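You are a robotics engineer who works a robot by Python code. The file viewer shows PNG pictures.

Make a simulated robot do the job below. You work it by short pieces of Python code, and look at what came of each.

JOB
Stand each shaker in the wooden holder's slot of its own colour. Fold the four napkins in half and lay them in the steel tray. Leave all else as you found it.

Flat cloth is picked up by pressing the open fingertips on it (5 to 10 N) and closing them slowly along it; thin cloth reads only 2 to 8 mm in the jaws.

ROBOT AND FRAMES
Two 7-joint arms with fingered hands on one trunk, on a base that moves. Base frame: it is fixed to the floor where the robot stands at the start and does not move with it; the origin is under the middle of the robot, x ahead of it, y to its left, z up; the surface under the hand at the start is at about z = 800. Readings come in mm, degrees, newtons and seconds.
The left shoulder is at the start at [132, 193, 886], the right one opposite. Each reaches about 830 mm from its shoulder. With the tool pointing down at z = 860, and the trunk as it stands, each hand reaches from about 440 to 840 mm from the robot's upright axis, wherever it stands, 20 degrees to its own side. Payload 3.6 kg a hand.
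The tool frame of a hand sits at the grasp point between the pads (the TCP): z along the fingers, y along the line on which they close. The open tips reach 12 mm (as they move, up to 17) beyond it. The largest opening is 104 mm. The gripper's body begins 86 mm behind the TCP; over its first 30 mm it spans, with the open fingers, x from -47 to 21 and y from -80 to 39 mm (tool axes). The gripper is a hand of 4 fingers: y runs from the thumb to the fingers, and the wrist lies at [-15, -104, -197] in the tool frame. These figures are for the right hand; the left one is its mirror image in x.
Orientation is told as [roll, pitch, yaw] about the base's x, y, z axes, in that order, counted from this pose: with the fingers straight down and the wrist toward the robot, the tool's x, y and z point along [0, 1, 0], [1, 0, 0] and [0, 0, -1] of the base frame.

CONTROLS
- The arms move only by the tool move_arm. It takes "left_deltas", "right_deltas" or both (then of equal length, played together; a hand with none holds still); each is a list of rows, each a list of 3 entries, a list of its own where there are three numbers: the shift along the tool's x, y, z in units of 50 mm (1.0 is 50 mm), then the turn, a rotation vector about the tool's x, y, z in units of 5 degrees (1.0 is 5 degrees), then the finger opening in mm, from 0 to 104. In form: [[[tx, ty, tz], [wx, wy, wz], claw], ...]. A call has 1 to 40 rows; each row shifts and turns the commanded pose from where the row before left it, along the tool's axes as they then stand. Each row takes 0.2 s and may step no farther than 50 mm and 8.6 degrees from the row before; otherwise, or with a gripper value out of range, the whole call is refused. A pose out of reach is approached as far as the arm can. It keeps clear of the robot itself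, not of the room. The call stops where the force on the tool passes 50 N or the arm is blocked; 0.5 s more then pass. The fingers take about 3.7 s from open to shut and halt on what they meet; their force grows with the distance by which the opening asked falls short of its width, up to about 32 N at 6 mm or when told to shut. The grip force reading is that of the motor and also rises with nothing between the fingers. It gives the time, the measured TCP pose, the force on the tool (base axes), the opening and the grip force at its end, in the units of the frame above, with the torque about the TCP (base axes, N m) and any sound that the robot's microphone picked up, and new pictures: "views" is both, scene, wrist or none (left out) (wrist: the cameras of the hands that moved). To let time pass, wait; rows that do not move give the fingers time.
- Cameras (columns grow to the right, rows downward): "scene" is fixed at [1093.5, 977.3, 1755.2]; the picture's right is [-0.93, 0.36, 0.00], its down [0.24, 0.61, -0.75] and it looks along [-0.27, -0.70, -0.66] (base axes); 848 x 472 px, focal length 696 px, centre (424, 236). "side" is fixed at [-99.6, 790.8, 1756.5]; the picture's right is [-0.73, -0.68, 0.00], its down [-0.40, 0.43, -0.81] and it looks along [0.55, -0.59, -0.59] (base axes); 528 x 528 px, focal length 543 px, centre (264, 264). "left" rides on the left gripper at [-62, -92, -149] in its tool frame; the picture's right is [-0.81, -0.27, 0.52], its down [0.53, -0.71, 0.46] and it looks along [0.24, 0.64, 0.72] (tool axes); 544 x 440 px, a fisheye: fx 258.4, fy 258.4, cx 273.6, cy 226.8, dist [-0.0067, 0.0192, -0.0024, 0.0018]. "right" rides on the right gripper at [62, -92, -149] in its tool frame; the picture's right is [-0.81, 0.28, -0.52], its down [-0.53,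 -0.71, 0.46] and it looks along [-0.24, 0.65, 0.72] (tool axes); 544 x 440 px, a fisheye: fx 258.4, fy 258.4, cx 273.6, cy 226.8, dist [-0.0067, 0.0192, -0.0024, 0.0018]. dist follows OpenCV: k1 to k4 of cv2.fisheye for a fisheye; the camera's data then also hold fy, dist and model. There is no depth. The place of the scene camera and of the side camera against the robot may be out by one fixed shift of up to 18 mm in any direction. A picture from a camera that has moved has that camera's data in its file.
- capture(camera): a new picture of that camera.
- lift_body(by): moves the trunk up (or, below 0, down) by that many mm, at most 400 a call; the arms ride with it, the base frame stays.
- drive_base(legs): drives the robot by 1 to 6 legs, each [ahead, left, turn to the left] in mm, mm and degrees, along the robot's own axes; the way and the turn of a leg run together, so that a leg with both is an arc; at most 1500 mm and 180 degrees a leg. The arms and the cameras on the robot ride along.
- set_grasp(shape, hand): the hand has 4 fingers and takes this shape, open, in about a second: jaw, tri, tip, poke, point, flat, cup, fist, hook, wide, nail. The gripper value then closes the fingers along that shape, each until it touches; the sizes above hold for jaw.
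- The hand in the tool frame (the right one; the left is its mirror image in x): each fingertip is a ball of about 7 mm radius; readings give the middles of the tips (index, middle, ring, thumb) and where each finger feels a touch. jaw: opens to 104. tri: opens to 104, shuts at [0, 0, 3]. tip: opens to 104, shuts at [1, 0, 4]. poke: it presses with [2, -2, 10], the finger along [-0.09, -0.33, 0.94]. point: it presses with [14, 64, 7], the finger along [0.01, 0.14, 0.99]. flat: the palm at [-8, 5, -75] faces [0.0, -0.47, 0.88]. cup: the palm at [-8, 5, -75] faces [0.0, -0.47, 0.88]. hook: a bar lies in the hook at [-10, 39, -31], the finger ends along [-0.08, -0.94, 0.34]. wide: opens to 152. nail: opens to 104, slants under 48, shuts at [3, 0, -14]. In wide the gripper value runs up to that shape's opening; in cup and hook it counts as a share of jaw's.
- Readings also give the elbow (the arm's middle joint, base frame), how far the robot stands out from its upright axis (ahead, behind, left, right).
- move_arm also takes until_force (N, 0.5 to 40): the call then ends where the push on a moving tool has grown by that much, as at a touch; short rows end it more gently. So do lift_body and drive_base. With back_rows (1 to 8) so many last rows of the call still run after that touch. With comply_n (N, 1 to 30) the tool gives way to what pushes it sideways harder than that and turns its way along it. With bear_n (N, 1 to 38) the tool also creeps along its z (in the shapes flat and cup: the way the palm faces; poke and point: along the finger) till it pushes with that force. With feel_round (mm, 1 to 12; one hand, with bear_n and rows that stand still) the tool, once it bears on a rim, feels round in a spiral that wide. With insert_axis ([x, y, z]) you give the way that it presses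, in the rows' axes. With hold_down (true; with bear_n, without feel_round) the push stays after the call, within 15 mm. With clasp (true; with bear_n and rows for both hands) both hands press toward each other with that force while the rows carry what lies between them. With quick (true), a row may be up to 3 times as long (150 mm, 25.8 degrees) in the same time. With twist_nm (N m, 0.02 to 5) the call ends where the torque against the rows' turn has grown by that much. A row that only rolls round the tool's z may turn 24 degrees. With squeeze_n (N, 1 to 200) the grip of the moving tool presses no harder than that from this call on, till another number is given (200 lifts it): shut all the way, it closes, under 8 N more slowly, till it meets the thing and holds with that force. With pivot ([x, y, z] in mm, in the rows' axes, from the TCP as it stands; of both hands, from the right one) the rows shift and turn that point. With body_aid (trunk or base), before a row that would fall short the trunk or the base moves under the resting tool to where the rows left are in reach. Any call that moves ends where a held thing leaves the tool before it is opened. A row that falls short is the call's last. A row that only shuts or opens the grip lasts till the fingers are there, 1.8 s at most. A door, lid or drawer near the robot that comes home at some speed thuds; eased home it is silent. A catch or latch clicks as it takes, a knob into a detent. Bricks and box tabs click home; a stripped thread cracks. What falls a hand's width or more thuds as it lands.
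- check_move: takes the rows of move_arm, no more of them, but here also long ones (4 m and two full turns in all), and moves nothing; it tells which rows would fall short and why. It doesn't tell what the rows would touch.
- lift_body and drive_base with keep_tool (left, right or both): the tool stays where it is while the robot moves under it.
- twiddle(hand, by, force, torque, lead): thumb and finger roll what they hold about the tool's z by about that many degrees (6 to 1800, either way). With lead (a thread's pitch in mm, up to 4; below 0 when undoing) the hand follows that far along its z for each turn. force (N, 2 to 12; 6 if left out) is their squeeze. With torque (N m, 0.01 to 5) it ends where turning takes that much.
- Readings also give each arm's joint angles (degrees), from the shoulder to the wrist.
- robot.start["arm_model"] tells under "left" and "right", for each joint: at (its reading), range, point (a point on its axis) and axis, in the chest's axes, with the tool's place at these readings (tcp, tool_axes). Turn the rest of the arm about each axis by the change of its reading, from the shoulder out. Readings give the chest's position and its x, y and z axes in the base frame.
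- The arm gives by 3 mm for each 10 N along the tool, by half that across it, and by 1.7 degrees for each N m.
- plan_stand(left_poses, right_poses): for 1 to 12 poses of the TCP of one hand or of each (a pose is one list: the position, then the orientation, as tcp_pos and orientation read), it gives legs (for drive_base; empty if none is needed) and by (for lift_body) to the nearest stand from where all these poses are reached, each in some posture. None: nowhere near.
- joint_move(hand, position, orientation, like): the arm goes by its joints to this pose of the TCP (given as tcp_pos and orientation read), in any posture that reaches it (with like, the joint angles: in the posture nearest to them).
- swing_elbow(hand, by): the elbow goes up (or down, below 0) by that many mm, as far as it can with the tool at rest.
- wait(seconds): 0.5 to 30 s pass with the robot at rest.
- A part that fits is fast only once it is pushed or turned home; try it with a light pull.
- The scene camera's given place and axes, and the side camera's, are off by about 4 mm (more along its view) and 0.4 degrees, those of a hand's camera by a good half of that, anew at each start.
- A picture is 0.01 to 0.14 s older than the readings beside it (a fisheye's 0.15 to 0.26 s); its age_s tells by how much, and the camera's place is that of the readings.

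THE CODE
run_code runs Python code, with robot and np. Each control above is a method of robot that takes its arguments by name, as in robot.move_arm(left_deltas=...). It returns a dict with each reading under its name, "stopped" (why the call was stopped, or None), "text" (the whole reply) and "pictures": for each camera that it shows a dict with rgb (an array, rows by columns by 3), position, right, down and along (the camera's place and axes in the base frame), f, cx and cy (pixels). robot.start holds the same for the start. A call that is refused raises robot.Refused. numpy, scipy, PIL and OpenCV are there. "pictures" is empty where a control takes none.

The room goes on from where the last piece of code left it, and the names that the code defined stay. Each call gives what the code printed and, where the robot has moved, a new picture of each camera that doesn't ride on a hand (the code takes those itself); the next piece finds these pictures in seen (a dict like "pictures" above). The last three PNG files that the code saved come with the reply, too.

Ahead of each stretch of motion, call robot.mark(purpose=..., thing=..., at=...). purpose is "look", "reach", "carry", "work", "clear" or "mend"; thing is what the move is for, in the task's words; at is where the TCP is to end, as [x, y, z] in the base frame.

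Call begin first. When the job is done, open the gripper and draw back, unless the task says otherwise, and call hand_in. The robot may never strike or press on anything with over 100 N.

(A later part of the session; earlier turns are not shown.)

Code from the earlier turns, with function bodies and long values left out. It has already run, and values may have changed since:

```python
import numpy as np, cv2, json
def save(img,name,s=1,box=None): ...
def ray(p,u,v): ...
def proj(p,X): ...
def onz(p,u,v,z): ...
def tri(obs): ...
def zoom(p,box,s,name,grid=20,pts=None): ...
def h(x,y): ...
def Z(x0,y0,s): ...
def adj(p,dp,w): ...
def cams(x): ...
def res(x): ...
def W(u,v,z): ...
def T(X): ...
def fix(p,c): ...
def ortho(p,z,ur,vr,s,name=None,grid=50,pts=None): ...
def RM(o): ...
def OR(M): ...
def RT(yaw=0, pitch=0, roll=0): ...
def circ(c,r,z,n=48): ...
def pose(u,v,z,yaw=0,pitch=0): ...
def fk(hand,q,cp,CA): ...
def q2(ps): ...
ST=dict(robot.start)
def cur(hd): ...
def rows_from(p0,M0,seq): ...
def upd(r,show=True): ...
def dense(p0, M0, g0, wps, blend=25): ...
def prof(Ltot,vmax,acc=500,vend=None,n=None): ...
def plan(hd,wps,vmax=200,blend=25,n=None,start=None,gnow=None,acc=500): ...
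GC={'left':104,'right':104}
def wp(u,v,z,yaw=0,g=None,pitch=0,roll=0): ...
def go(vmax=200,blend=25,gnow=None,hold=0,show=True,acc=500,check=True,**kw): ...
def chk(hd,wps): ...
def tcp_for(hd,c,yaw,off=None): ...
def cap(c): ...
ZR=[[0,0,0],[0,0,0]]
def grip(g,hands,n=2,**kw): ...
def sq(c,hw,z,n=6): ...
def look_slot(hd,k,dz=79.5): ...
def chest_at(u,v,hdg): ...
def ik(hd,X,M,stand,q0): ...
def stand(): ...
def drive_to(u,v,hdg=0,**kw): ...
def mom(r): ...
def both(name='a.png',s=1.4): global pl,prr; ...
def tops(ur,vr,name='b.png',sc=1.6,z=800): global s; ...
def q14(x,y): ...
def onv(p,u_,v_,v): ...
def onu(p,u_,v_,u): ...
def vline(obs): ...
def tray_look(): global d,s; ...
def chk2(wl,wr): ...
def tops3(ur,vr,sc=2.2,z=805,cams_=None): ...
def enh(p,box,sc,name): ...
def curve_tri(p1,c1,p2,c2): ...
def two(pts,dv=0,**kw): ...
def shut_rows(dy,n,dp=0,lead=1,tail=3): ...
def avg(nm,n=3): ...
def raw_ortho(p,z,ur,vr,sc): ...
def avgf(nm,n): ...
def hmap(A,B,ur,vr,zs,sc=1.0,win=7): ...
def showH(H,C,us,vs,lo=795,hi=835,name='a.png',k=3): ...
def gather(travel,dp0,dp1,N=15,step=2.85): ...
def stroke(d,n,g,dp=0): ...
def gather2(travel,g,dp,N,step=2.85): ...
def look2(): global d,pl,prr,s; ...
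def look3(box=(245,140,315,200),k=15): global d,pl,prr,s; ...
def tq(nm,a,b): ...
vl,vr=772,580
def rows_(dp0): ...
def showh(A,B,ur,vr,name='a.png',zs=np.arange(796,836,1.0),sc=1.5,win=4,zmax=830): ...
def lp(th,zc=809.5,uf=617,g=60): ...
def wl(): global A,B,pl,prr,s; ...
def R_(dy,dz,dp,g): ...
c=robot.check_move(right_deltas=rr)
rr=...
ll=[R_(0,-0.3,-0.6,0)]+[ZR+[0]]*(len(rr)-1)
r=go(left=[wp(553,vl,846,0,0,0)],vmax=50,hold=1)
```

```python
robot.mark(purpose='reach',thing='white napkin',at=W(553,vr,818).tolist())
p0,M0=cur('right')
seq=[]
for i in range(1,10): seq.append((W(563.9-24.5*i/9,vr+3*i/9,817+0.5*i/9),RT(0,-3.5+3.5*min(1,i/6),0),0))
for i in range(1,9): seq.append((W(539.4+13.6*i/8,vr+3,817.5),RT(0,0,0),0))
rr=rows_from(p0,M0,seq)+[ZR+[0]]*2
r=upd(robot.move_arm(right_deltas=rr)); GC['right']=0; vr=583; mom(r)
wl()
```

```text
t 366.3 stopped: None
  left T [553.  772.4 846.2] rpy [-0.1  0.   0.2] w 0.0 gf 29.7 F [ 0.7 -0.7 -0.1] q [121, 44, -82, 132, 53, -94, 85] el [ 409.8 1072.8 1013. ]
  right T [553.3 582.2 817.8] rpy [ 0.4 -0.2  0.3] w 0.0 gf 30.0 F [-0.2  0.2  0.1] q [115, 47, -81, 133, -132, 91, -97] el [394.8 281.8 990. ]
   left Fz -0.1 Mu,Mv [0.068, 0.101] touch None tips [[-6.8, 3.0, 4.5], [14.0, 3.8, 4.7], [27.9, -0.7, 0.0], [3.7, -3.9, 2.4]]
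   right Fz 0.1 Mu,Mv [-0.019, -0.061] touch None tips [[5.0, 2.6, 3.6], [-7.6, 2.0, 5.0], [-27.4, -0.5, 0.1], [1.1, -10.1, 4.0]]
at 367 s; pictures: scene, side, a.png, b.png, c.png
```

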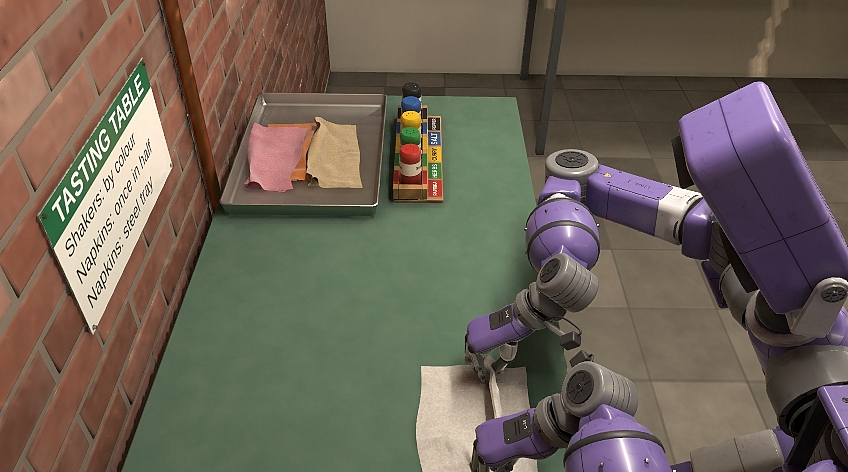

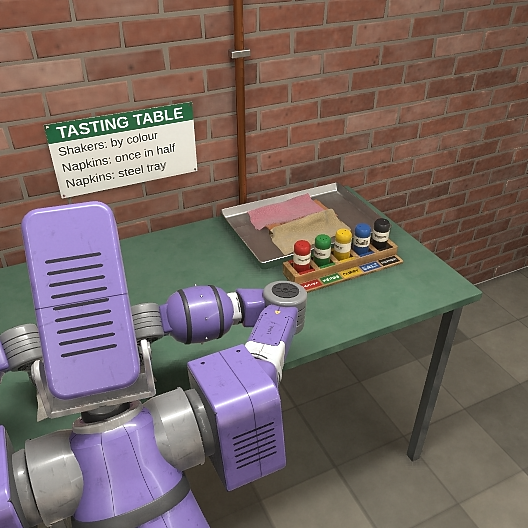

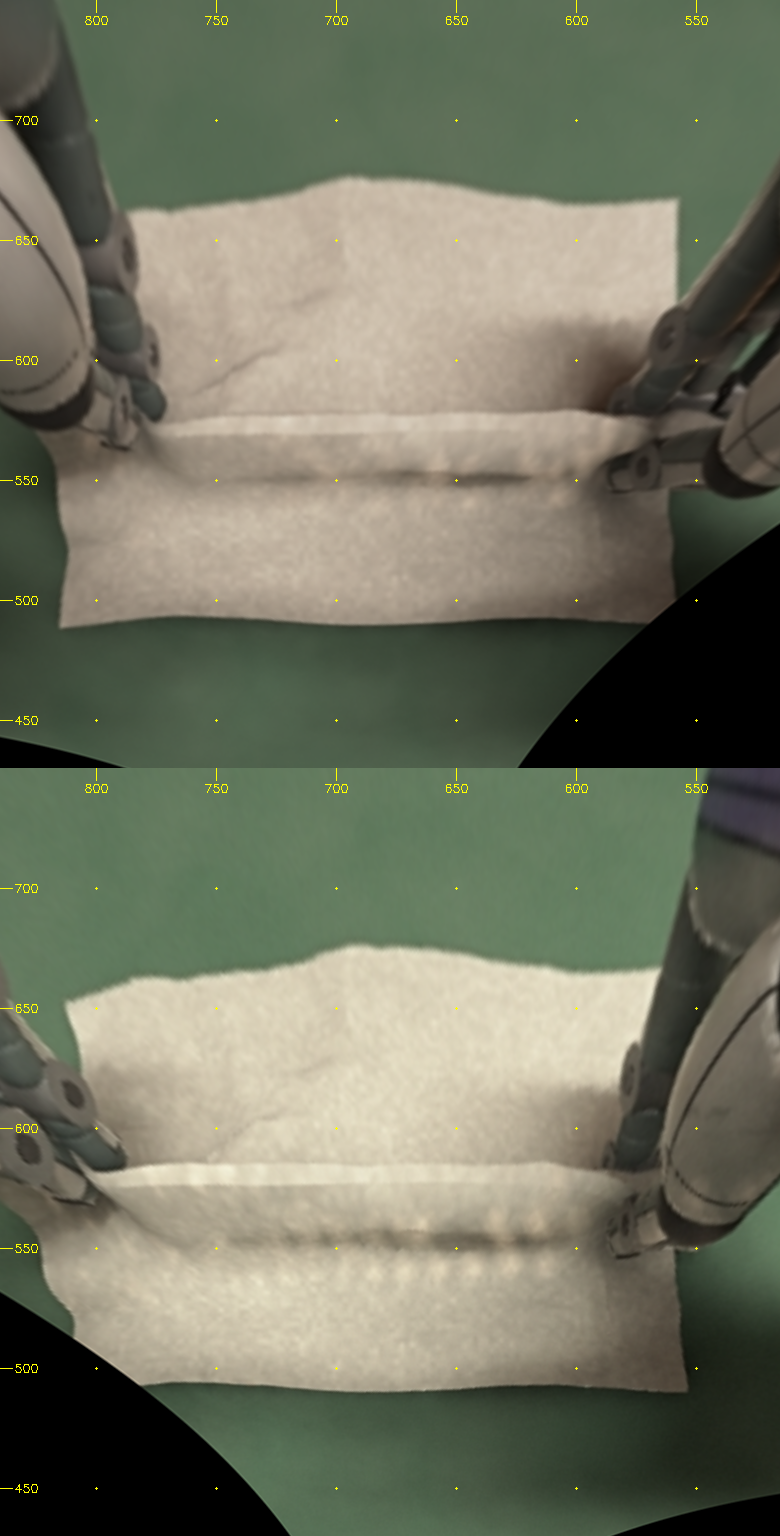

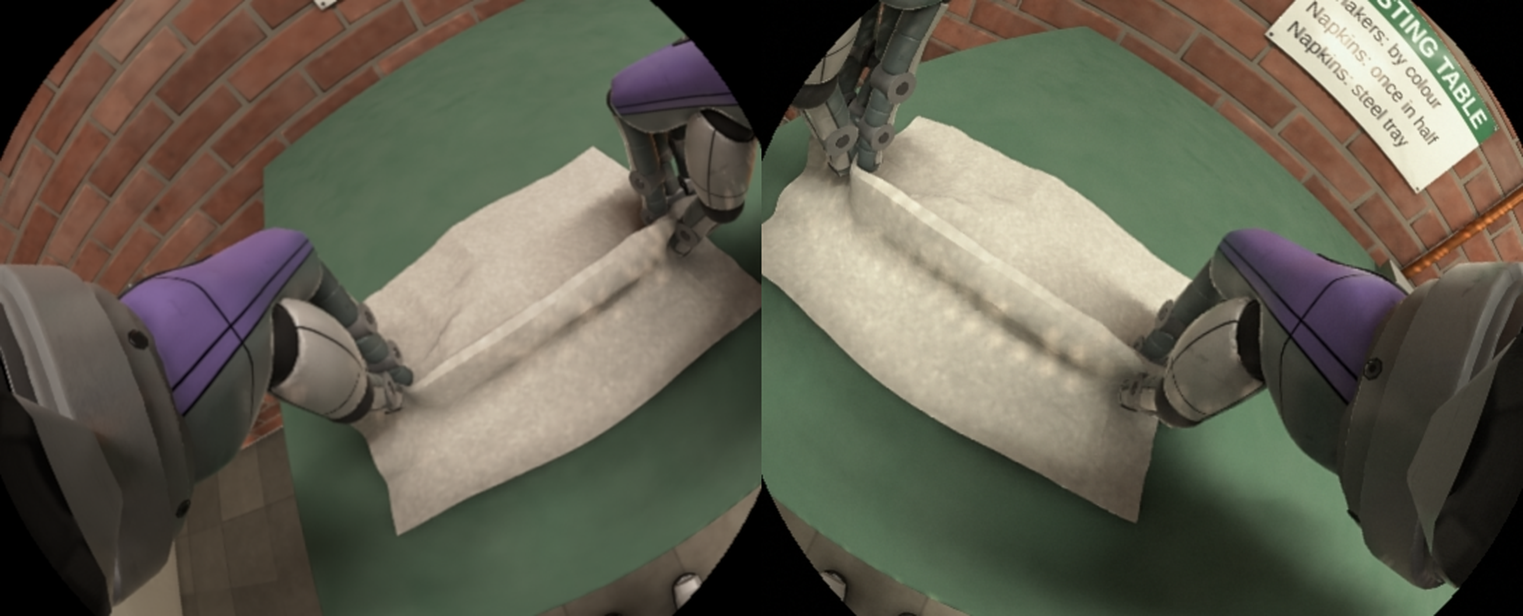

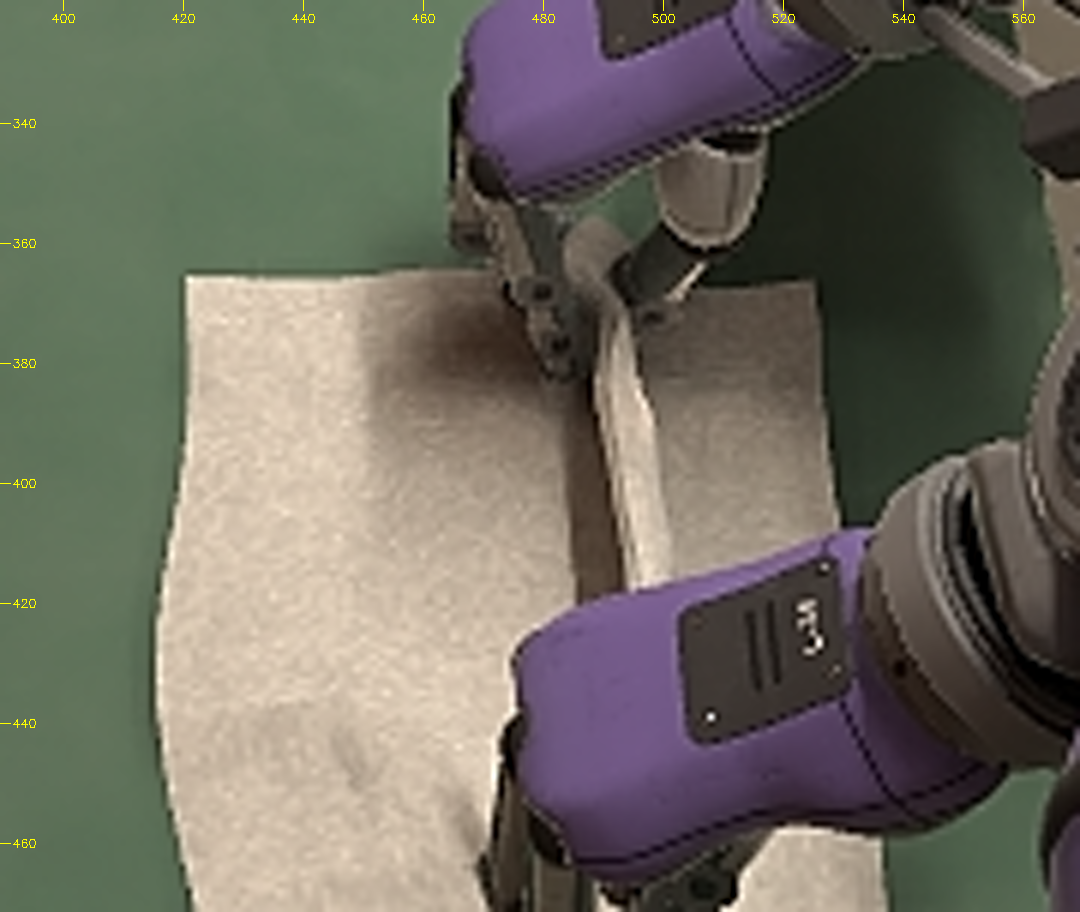

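```python
robot.mark(purpose='carry',thing='white napkin',at=W(631,677,1000).tolist())
r=go(left=[wp(558,vl,900,0,0,0),wp(590,vl,970,0,0,0),wp(631,vl,1002,0,0,0)],right=[wp(558,vr,872,0,0,0),wp(590,vr,942,0,0,0),wp(631,vr,974,0,0,0)],vmax=150,hold=2)
pl=avg('left',4); prr=avg('right',4); s=avg('scene',4)
save(np.hstack([pl['rgb'],prr['rgb']]),'a.png',1.4); zoom(s,(340,260,540,472),4,'b.png',20)
```

```text
t 368.9 stopped: None
  left T [ 631.5  771.  1001.7] rpy [0.3 0.1 0.1] w 0.0 gf 30.4 F [ 0.3 -1.1 -0.1] q [136, 36, -71, 106, 70, -98, 66] el [ 431.3 1033.9 1089. ]
  right T [631.7 584.  974.3] rpy [-0.2  0.  -0.1] w 0.0 gf 29.7 F [-0.5  0.8 -0.2] q [132, 38, -70, 109, -114, 97, -115] el [ 424.9  320.3 1067. ]
at 370 s; pictures: scene, side, a.png, b.png
```

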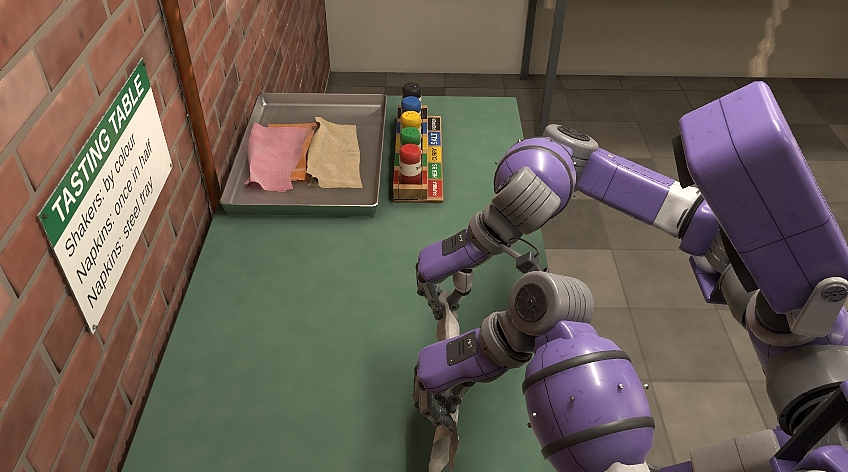

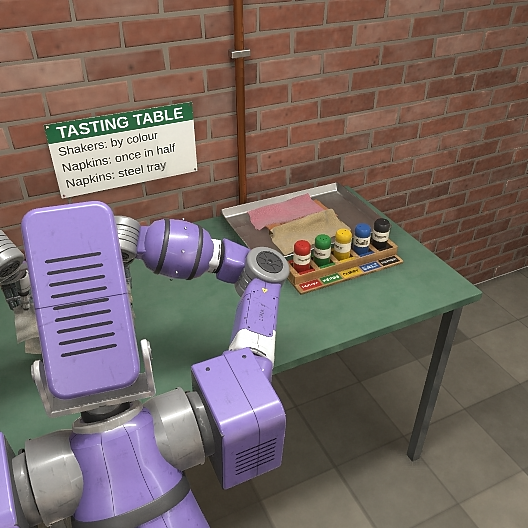

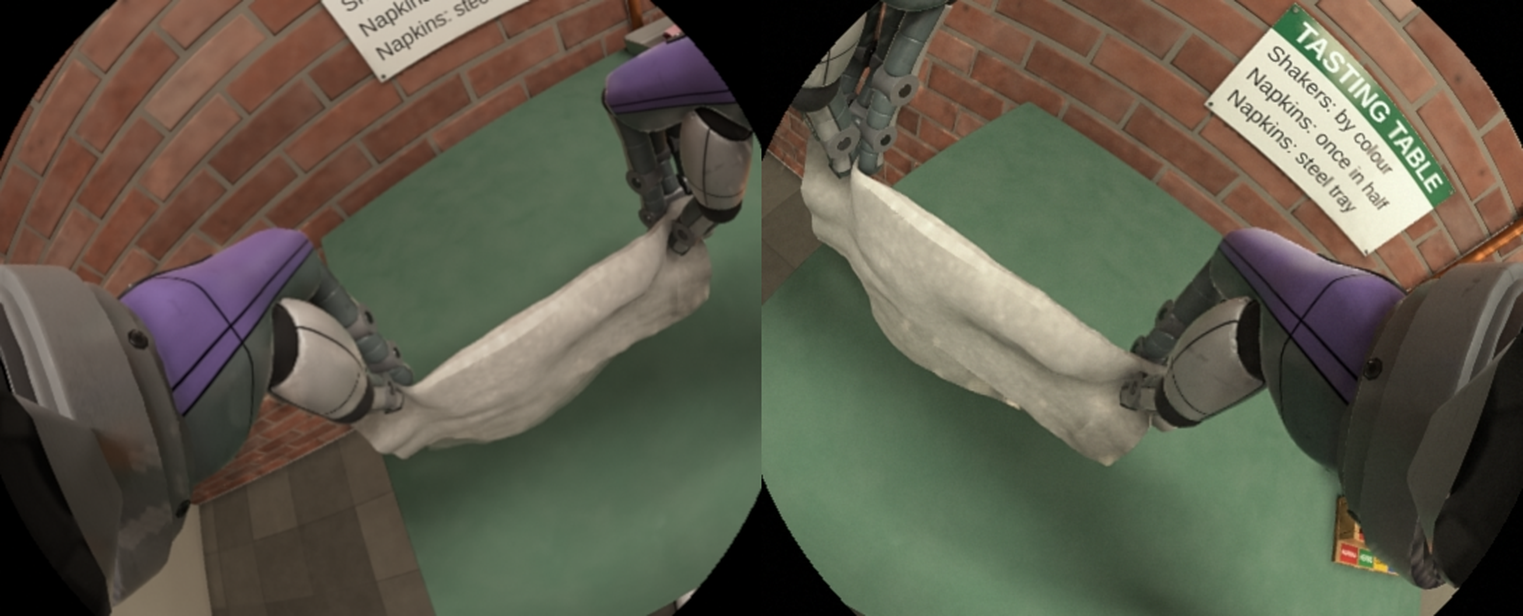

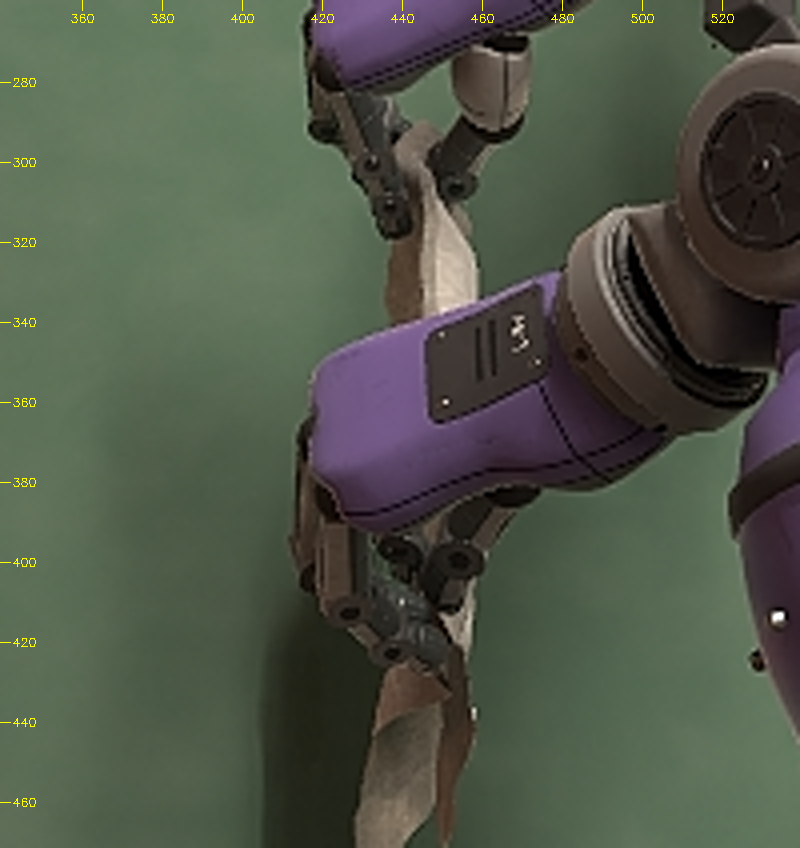

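```python
robot.mark(purpose='carry',thing='white napkin',at=W(812,-12,1000).tolist())
r=upd(robot.drive_base(legs=[[170,-300,0],[14,-390,0]])); print(stand())
pl=avg('left',4); prr=avg('right',4); d=avg('side',8); s=avg('scene',8)
save(np.hstack([pl['rgb'],prr['rgb']]),'a.png',1.4)
zoom(s,(270,30,420,220),6,'c.png',10); zoom(d,(230,130,380,280),7,'b.png',10)
```

```text
t 377.1 stopped: None
  left T [ 814.2   79.9 1001.5] rpy [0.3 0.  0.3] w 0.0 gf 30.3 F [ 0.4 -1.  -0.2] q [137, 36, -72, 106, 70, -98, 66] el [ 612.2  343.6 1092. ]
  right T [ 814.9 -107.4  973.9] rpy [-0.2  0.   0. ] w 0.0 gf 29.4 F [-0.4  0.9 -0.1] q [132, 38, -70, 109, -114, 97, -115] el [ 608.7 -372.  1067. ]
[256.9  -8.5  -0.1]
at 377 s; pictures: scene, side, a.png, c.png, b.png
```

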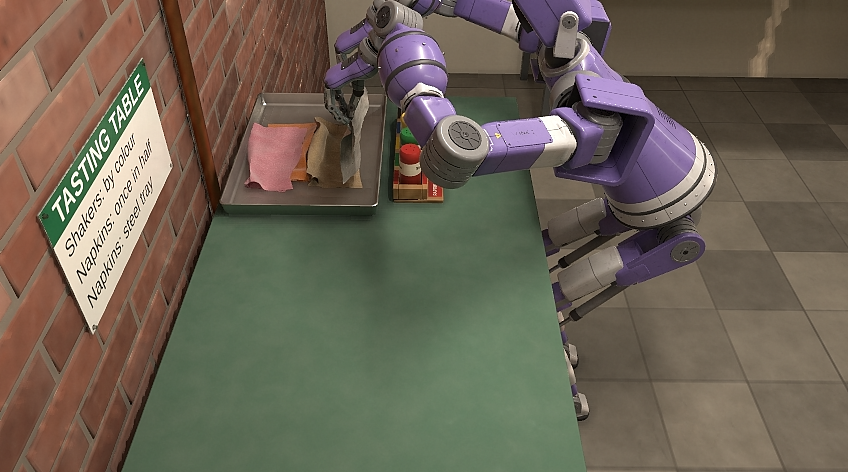

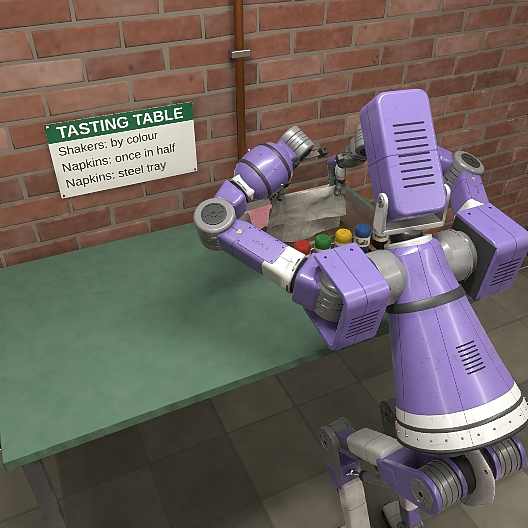

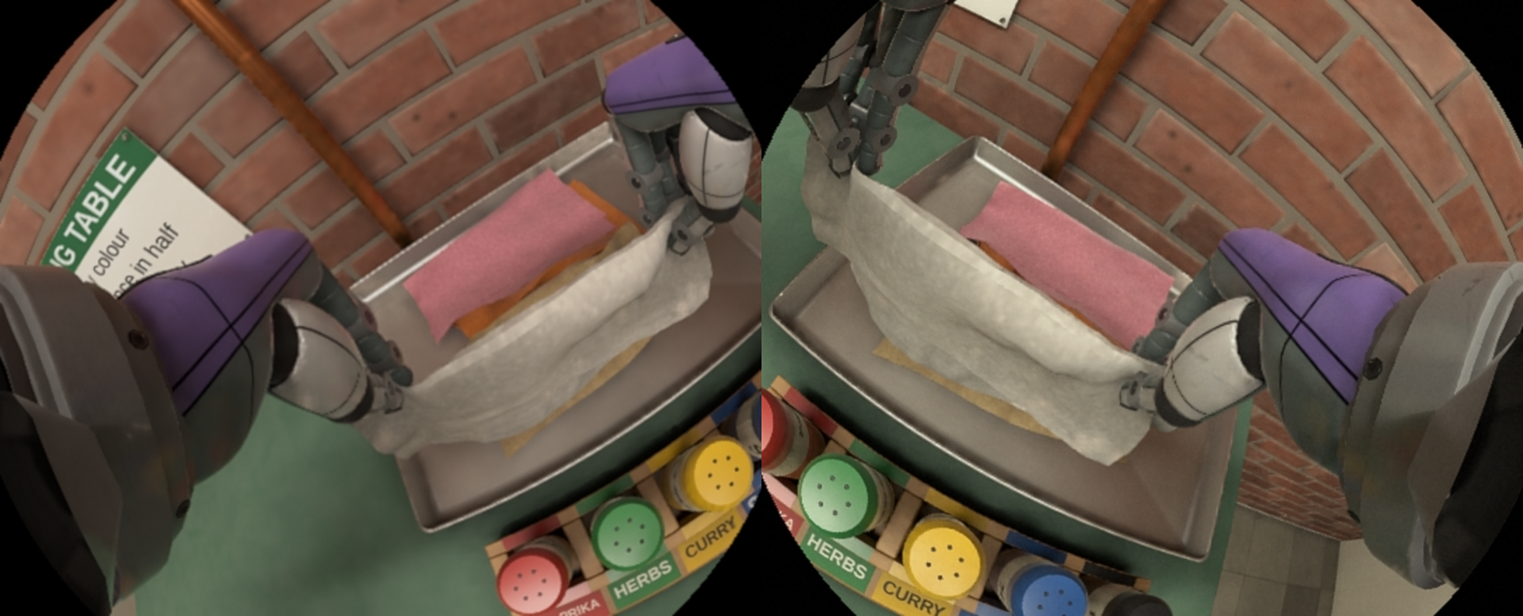

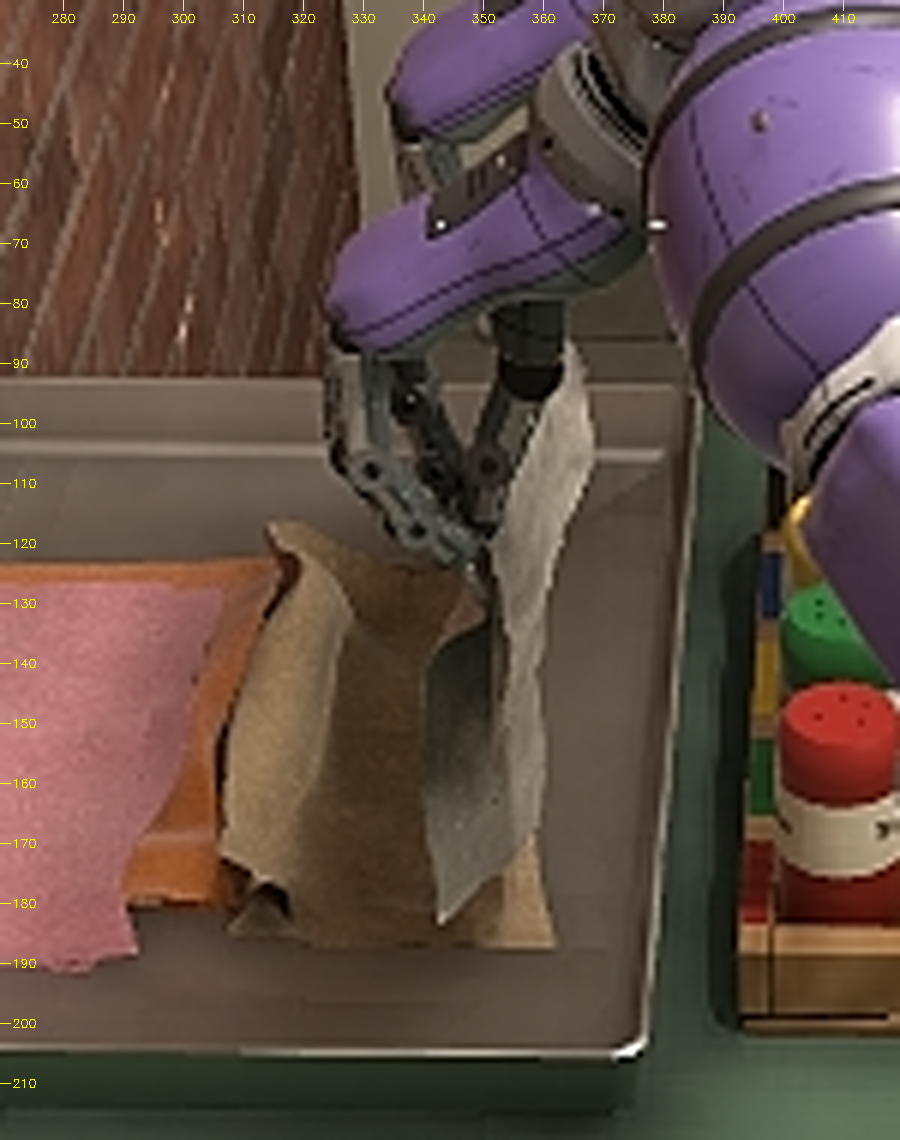

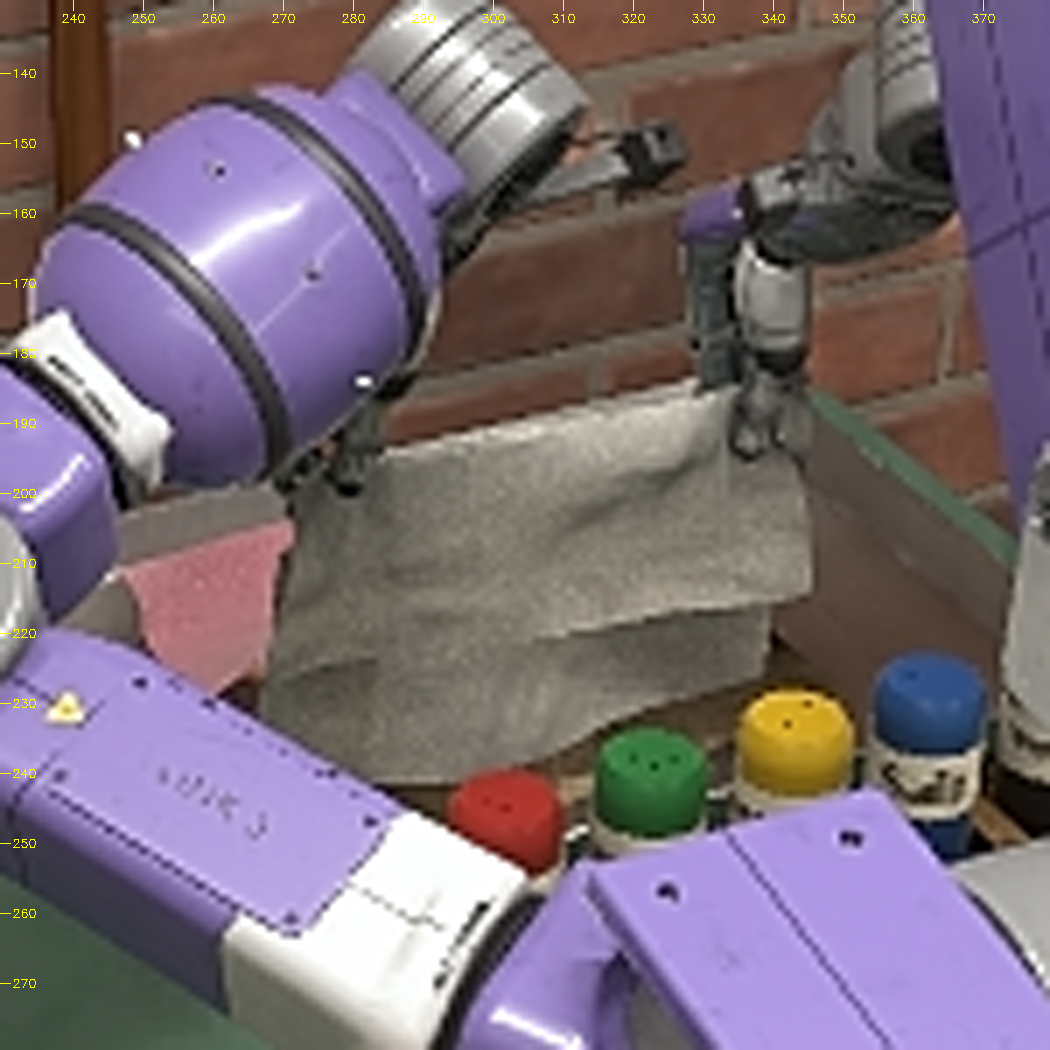

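```python
tq('near right',(707,302),(1110,464))
X,e=tri([(prr,*q14(1110,464)),(d,345.5,214)]); print('near right (side)',T(X),e)
tq('near left',(405,457),(815,234))
X,e=tri([(pl,*q14(405,457)),(d,268,226)]); print('near left (side)',T(X),e)
print('side check',proj(d,np.array(ST['left_tcp_pos'])-[0,0,11]),proj(d,np.array(ST['right_tcp_pos'])-[0,0,11]), 'scene',proj(s,ST['left_tcp_pos']))
for nm,pts in (('far',[(338.5,226),(322,230),(308,237),(295,241),(282,241)]),('near',[(345.5,214),(325,217),(305,221),(283,223.5),(268,226)])):
    for x,y in pts: print(nm,(x,y),[np.round(onu(d,x,y,u)).tolist() for u in (785,800,815,830)])
for v in (105,115,125): print(v,'far-left',onv(s,343,184,v),'mid',onv(s,356,170,v),onv(s,360,165,v))
for x,y in [(495,443),(540,422),(580,393),(610,360),(660,333)]:
    print('L',[np.round(onu(pl,*q14(x,y),u)).tolist() for u in (785,800,815)])
```

```text
near right [ 798.4 -144.6  875.2] [[-0.6, -2.1], [-1.6, 1.6]]
near right (side) [ 796.2 -136.1  893.3] [[-1.6, -2.0], [0.8, -0.1]]
near left [810.3 123.1 908.7] [[-0.1, -0.2], [-0.1, 0.1]]
near left (side) [808.9 121.4 912.9] [[-0.2, -0.2], [0.1, 0.1]]
side check [280.6 198.4] [336.7 193. ] scene [350.1 112. ]
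far (338.5, 226) [[785.0, -104.0, 865.0], [800.0, -114.0, 854.0], [815.0, -125.0, 842.0], [830.0, -135.0, 831.0]]
far (322, 230) [[785.0, -46.0, 867.0], [800.0, -56.0, 856.0], [815.0, -65.0, 844.0], [830.0, -75.0, 833.0]]
far (308, 237) [[785.0, 1.0, 855.0], [800.0, -8.0, 844.0], [815.0, -17.0, 832.0], [830.0, -26.0, 821.0]]
far (295, 241) [[785.0, 45.0, 854.0], [800.0, 36.0, 842.0], [815.0, 28.0, 831.0], [830.0, 19.0, 819.0]]
far (282, 241) [[785.0, 88.0, 866.0], [800.0, 80.0, 855.0], [815.0, 72.0, 843.0], [830.0, 64.0, 832.0]]
near (345.5, 214) [[785.0, -125.0, 902.0], [800.0, -136.0, 891.0], [815.0, -146.0, 880.0], [830.0, -157.0, 869.0]]
near (325, 217) [[785.0, -53.0, 910.0], [800.0, -63.0, 900.0], [815.0, -73.0, 889.0], [830.0, -82.0, 878.0]]
near (305, 221) [[785.0, 14.0, 915.0], [800.0, 5.0, 904.0], [815.0, -4.0, 893.0], [830.0, -12.0, 882.0]]
near (283, 223.5) [[785.0, 86.0, 926.0], [800.0, 78.0, 915.0], [815.0, 70.0, 904.0], [830.0, 62.0, 894.0]]
near (268, 226) [[785.0, 133.0, 930.0], [800.0, 126.0, 920.0], [815.0, 119.0, 909.0], [830.0, 111.0, 898.0]]
105 far-left [836.7 105.  838.2] mid [806.9 105.  875.7] [797.8 105.  888.7]
115 far-left [835.3 115.  845.8] mid [805.7 115.  882.9] [796.7 115.  895.9]
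125 far-left [834.  125.  853.4] mid [804.6 125.  890.2] [795.7 125.  903.1]
L [[785.0, 55.0, 922.0], [800.0, 64.0, 866.0], [815.0, 74.0, 810.0]]
L [[785.0, 24.0, 912.0], [800.0, 25.0, 854.0], [815.0, 27.0, 796.0]]
L [[785.0, -8.0, 922.0], [800.0, -13.0, 866.0], [815.0, -19.0, 810.0]]
L [[785.0, -30.0, 946.0], [800.0, -41.0, 896.0], [815.0, -53.0, 846.0]]
L [[785.0, -71.0, 930.0], [800.0, -92.0, 876.0], [815.0, -114.0, 822.0]]
at 377 s; pictures: none, as the robot has not moved
```

```python
robot.mark(purpose='carry',thing='white napkin',at=W(836,-14,872).tolist())
vl,vr=81,-109
Lp=[(800,975),(801,967),(820,947),(820,927),(806,902),(818,890),(836,872)]
Rp=[(800,947),(801,939),(818,921),(819,907),(812,890),(822,880),(838,864)]
r=go(left=[wp(u,vl,z,0,0,0) for u,z in Lp],right=[wp(u,vr,z,0,0,0) for u,z in Rp],vmax=55,blend=6,hold=1)
def look4(box=(285,100,385,212),k=9):
    global pl,prr,s,d
    pl=avg('left',4); prr=avg('right',4); d=avg('side',5); s=avg('scene',12)
    save(np.hstack([pl['rgb'],prr['rgb']]),'b.png',1.4)
    zoom(np.clip((s['rgb']/255.)**0.75*255,0,255).astype(np.uint8),box,k,'c.png',10)
    tops3((750,970),(-210,160),2.8,812,[pl,prr])
look4()
```

```text
t 380.9 stopped: None
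  left T [835.9  80.2 871.5] rpy [ 0.   0.  -0.1] w 0.0 gf 30.2 F [ 0.2 -1.9  0.2] q [123, 38, -79, 110, 56, -86, 69] el [ 611.  355. 1024.]
  right T [ 837.2 -109.3  864. ] rpy [-0.2  0.   0. ] w 0.0 gf 29.9 F [-0.3  1.7  0. ] q [120, 40, -77, 110, -126, 86, -113] el [ 605.9 -378.5 1012. ]
at 381 s; pictures: scene, side, b.png, c.png, a.png
```

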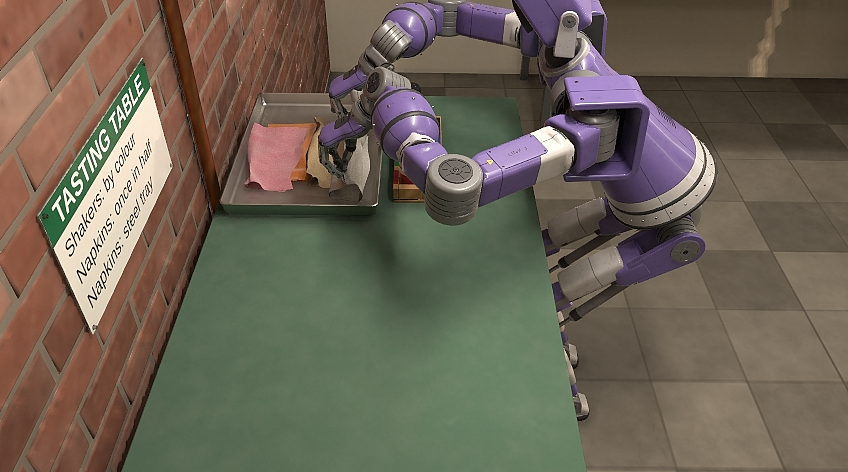

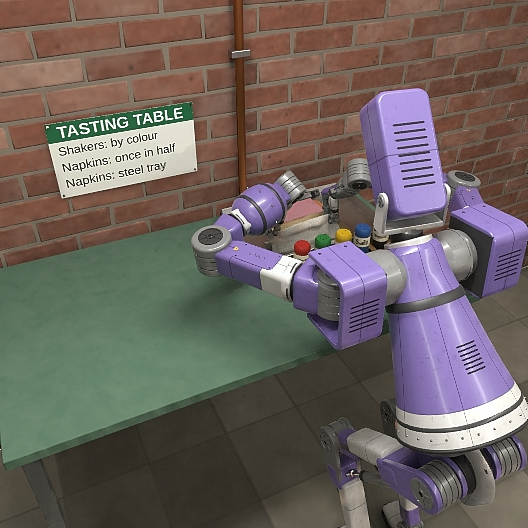

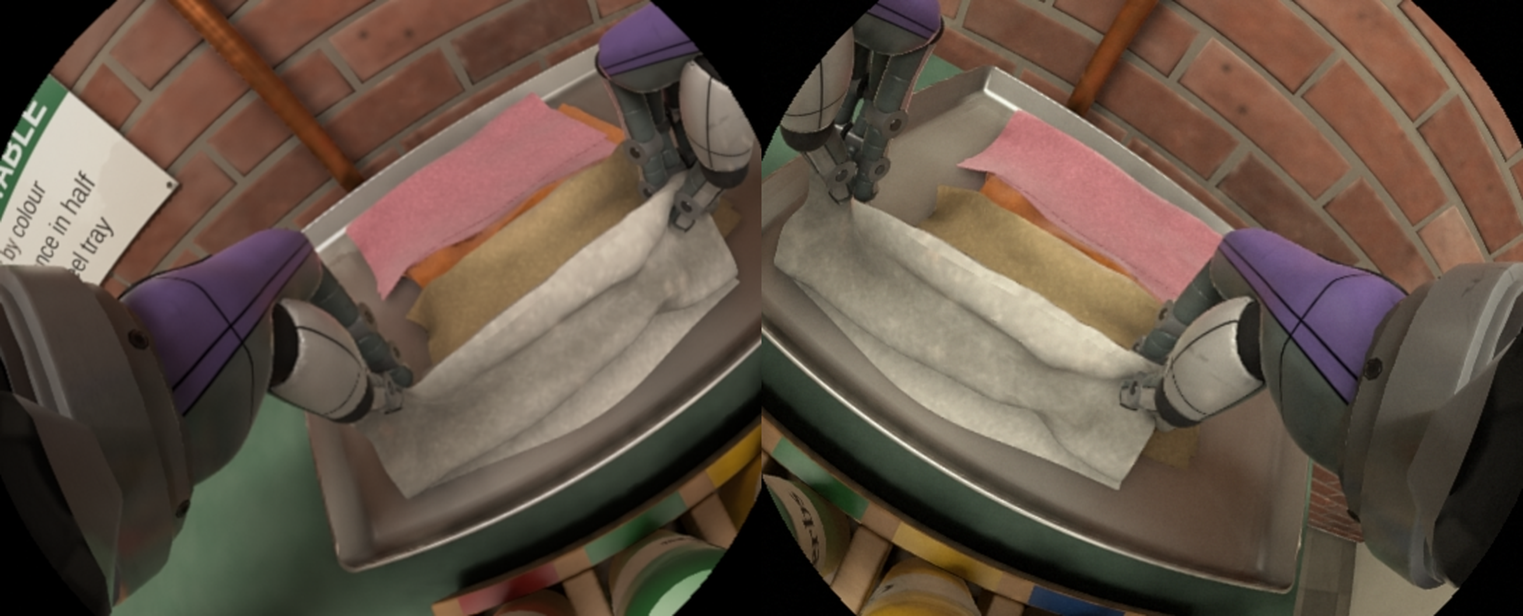

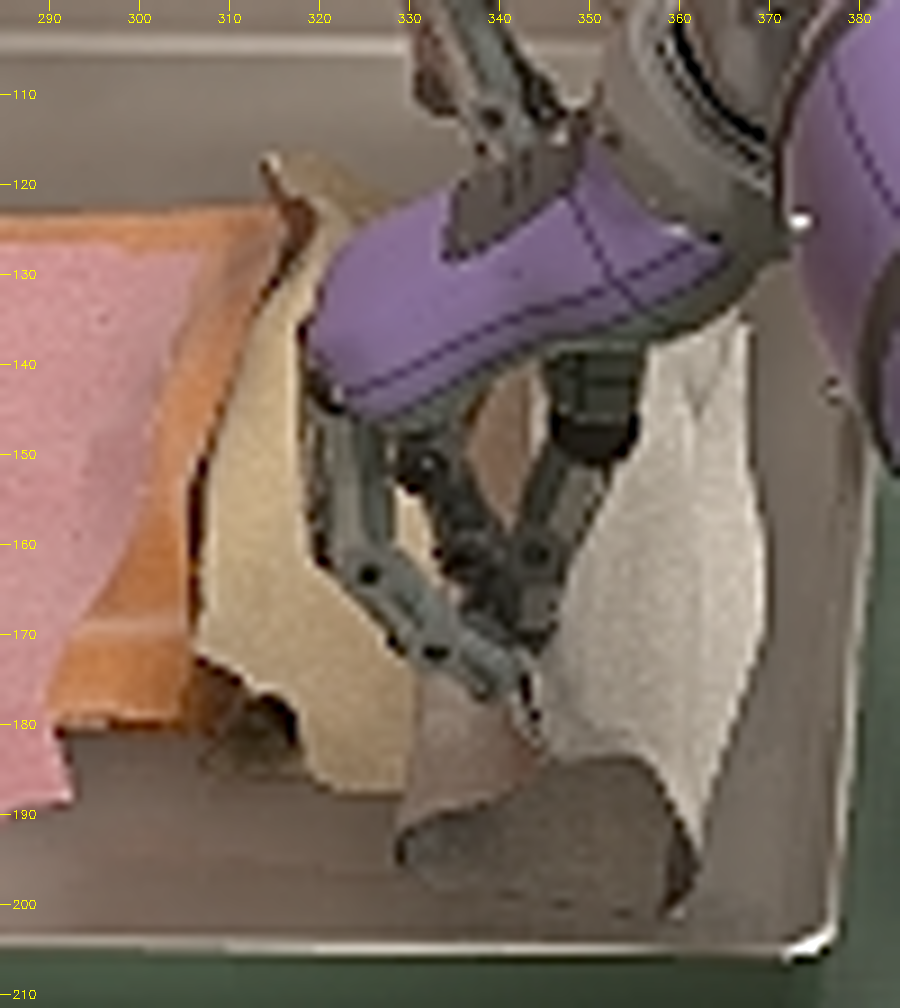

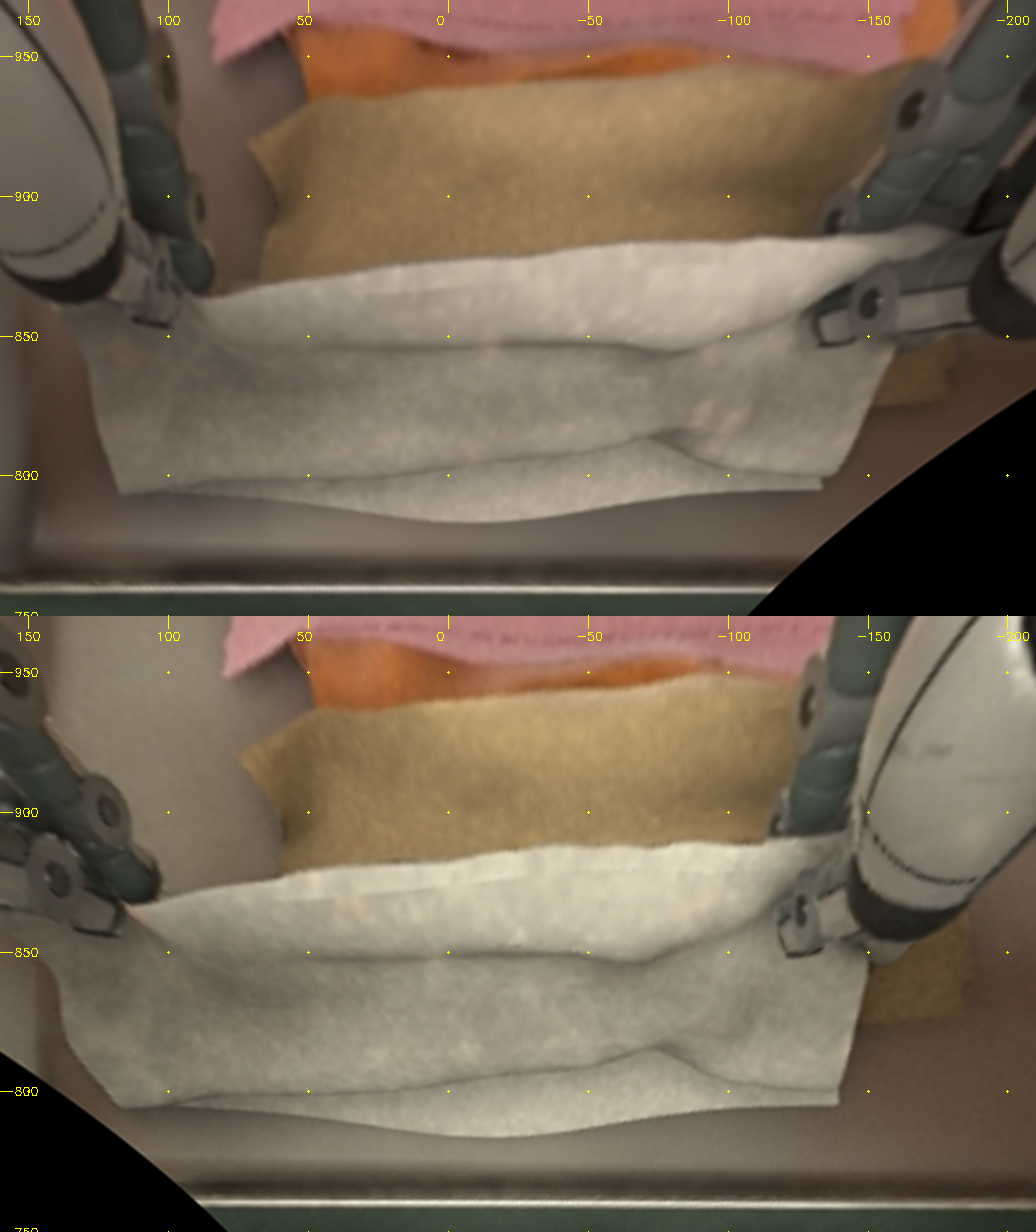

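```python
robot.mark(purpose='carry',thing='white napkin',at=W(872,-14,845).tolist())
vl,vr=79,-108
r=go(left=[wp(858,vl,859,0,0,2),wp(874,vl,845,0,0,4)],right=[wp(855,vr,852,0,0,4),wp(868,vr,842,0,0,8)],vmax=50,blend=6,show=False)
robot.mark(purpose='clear',thing='white napkin',at=W(876,-14,845).tolist())
r=go(left=[wp(880,vl,844,0,36,0)],right=[wp(876,vr,842,0,44,2)],vmax=12,gnow=40,hold=1)
look4()
```

```text
t 385.8 stopped: None
  left T [879.4  79.4 843.4] rpy [0.  0.3 0. ] w 41.6 gf 0.0 F [ 0.3 -0.5  0. ] q [121, 35, -82, 98, 54, -79, 65] el [ 621.   337.4 1013. ]
  right T [ 876.9 -108.5  842.4] rpy [0.1 2.2 0.1] w 41.6 gf 0.0 F [-0.5  0.2  0.2] q [119, 36, -78, 98, -125, 81, -119] el [ 617.  -360.2 1004. ]
at 386 s; pictures: scene, side, b.png, c.png, a.png
```

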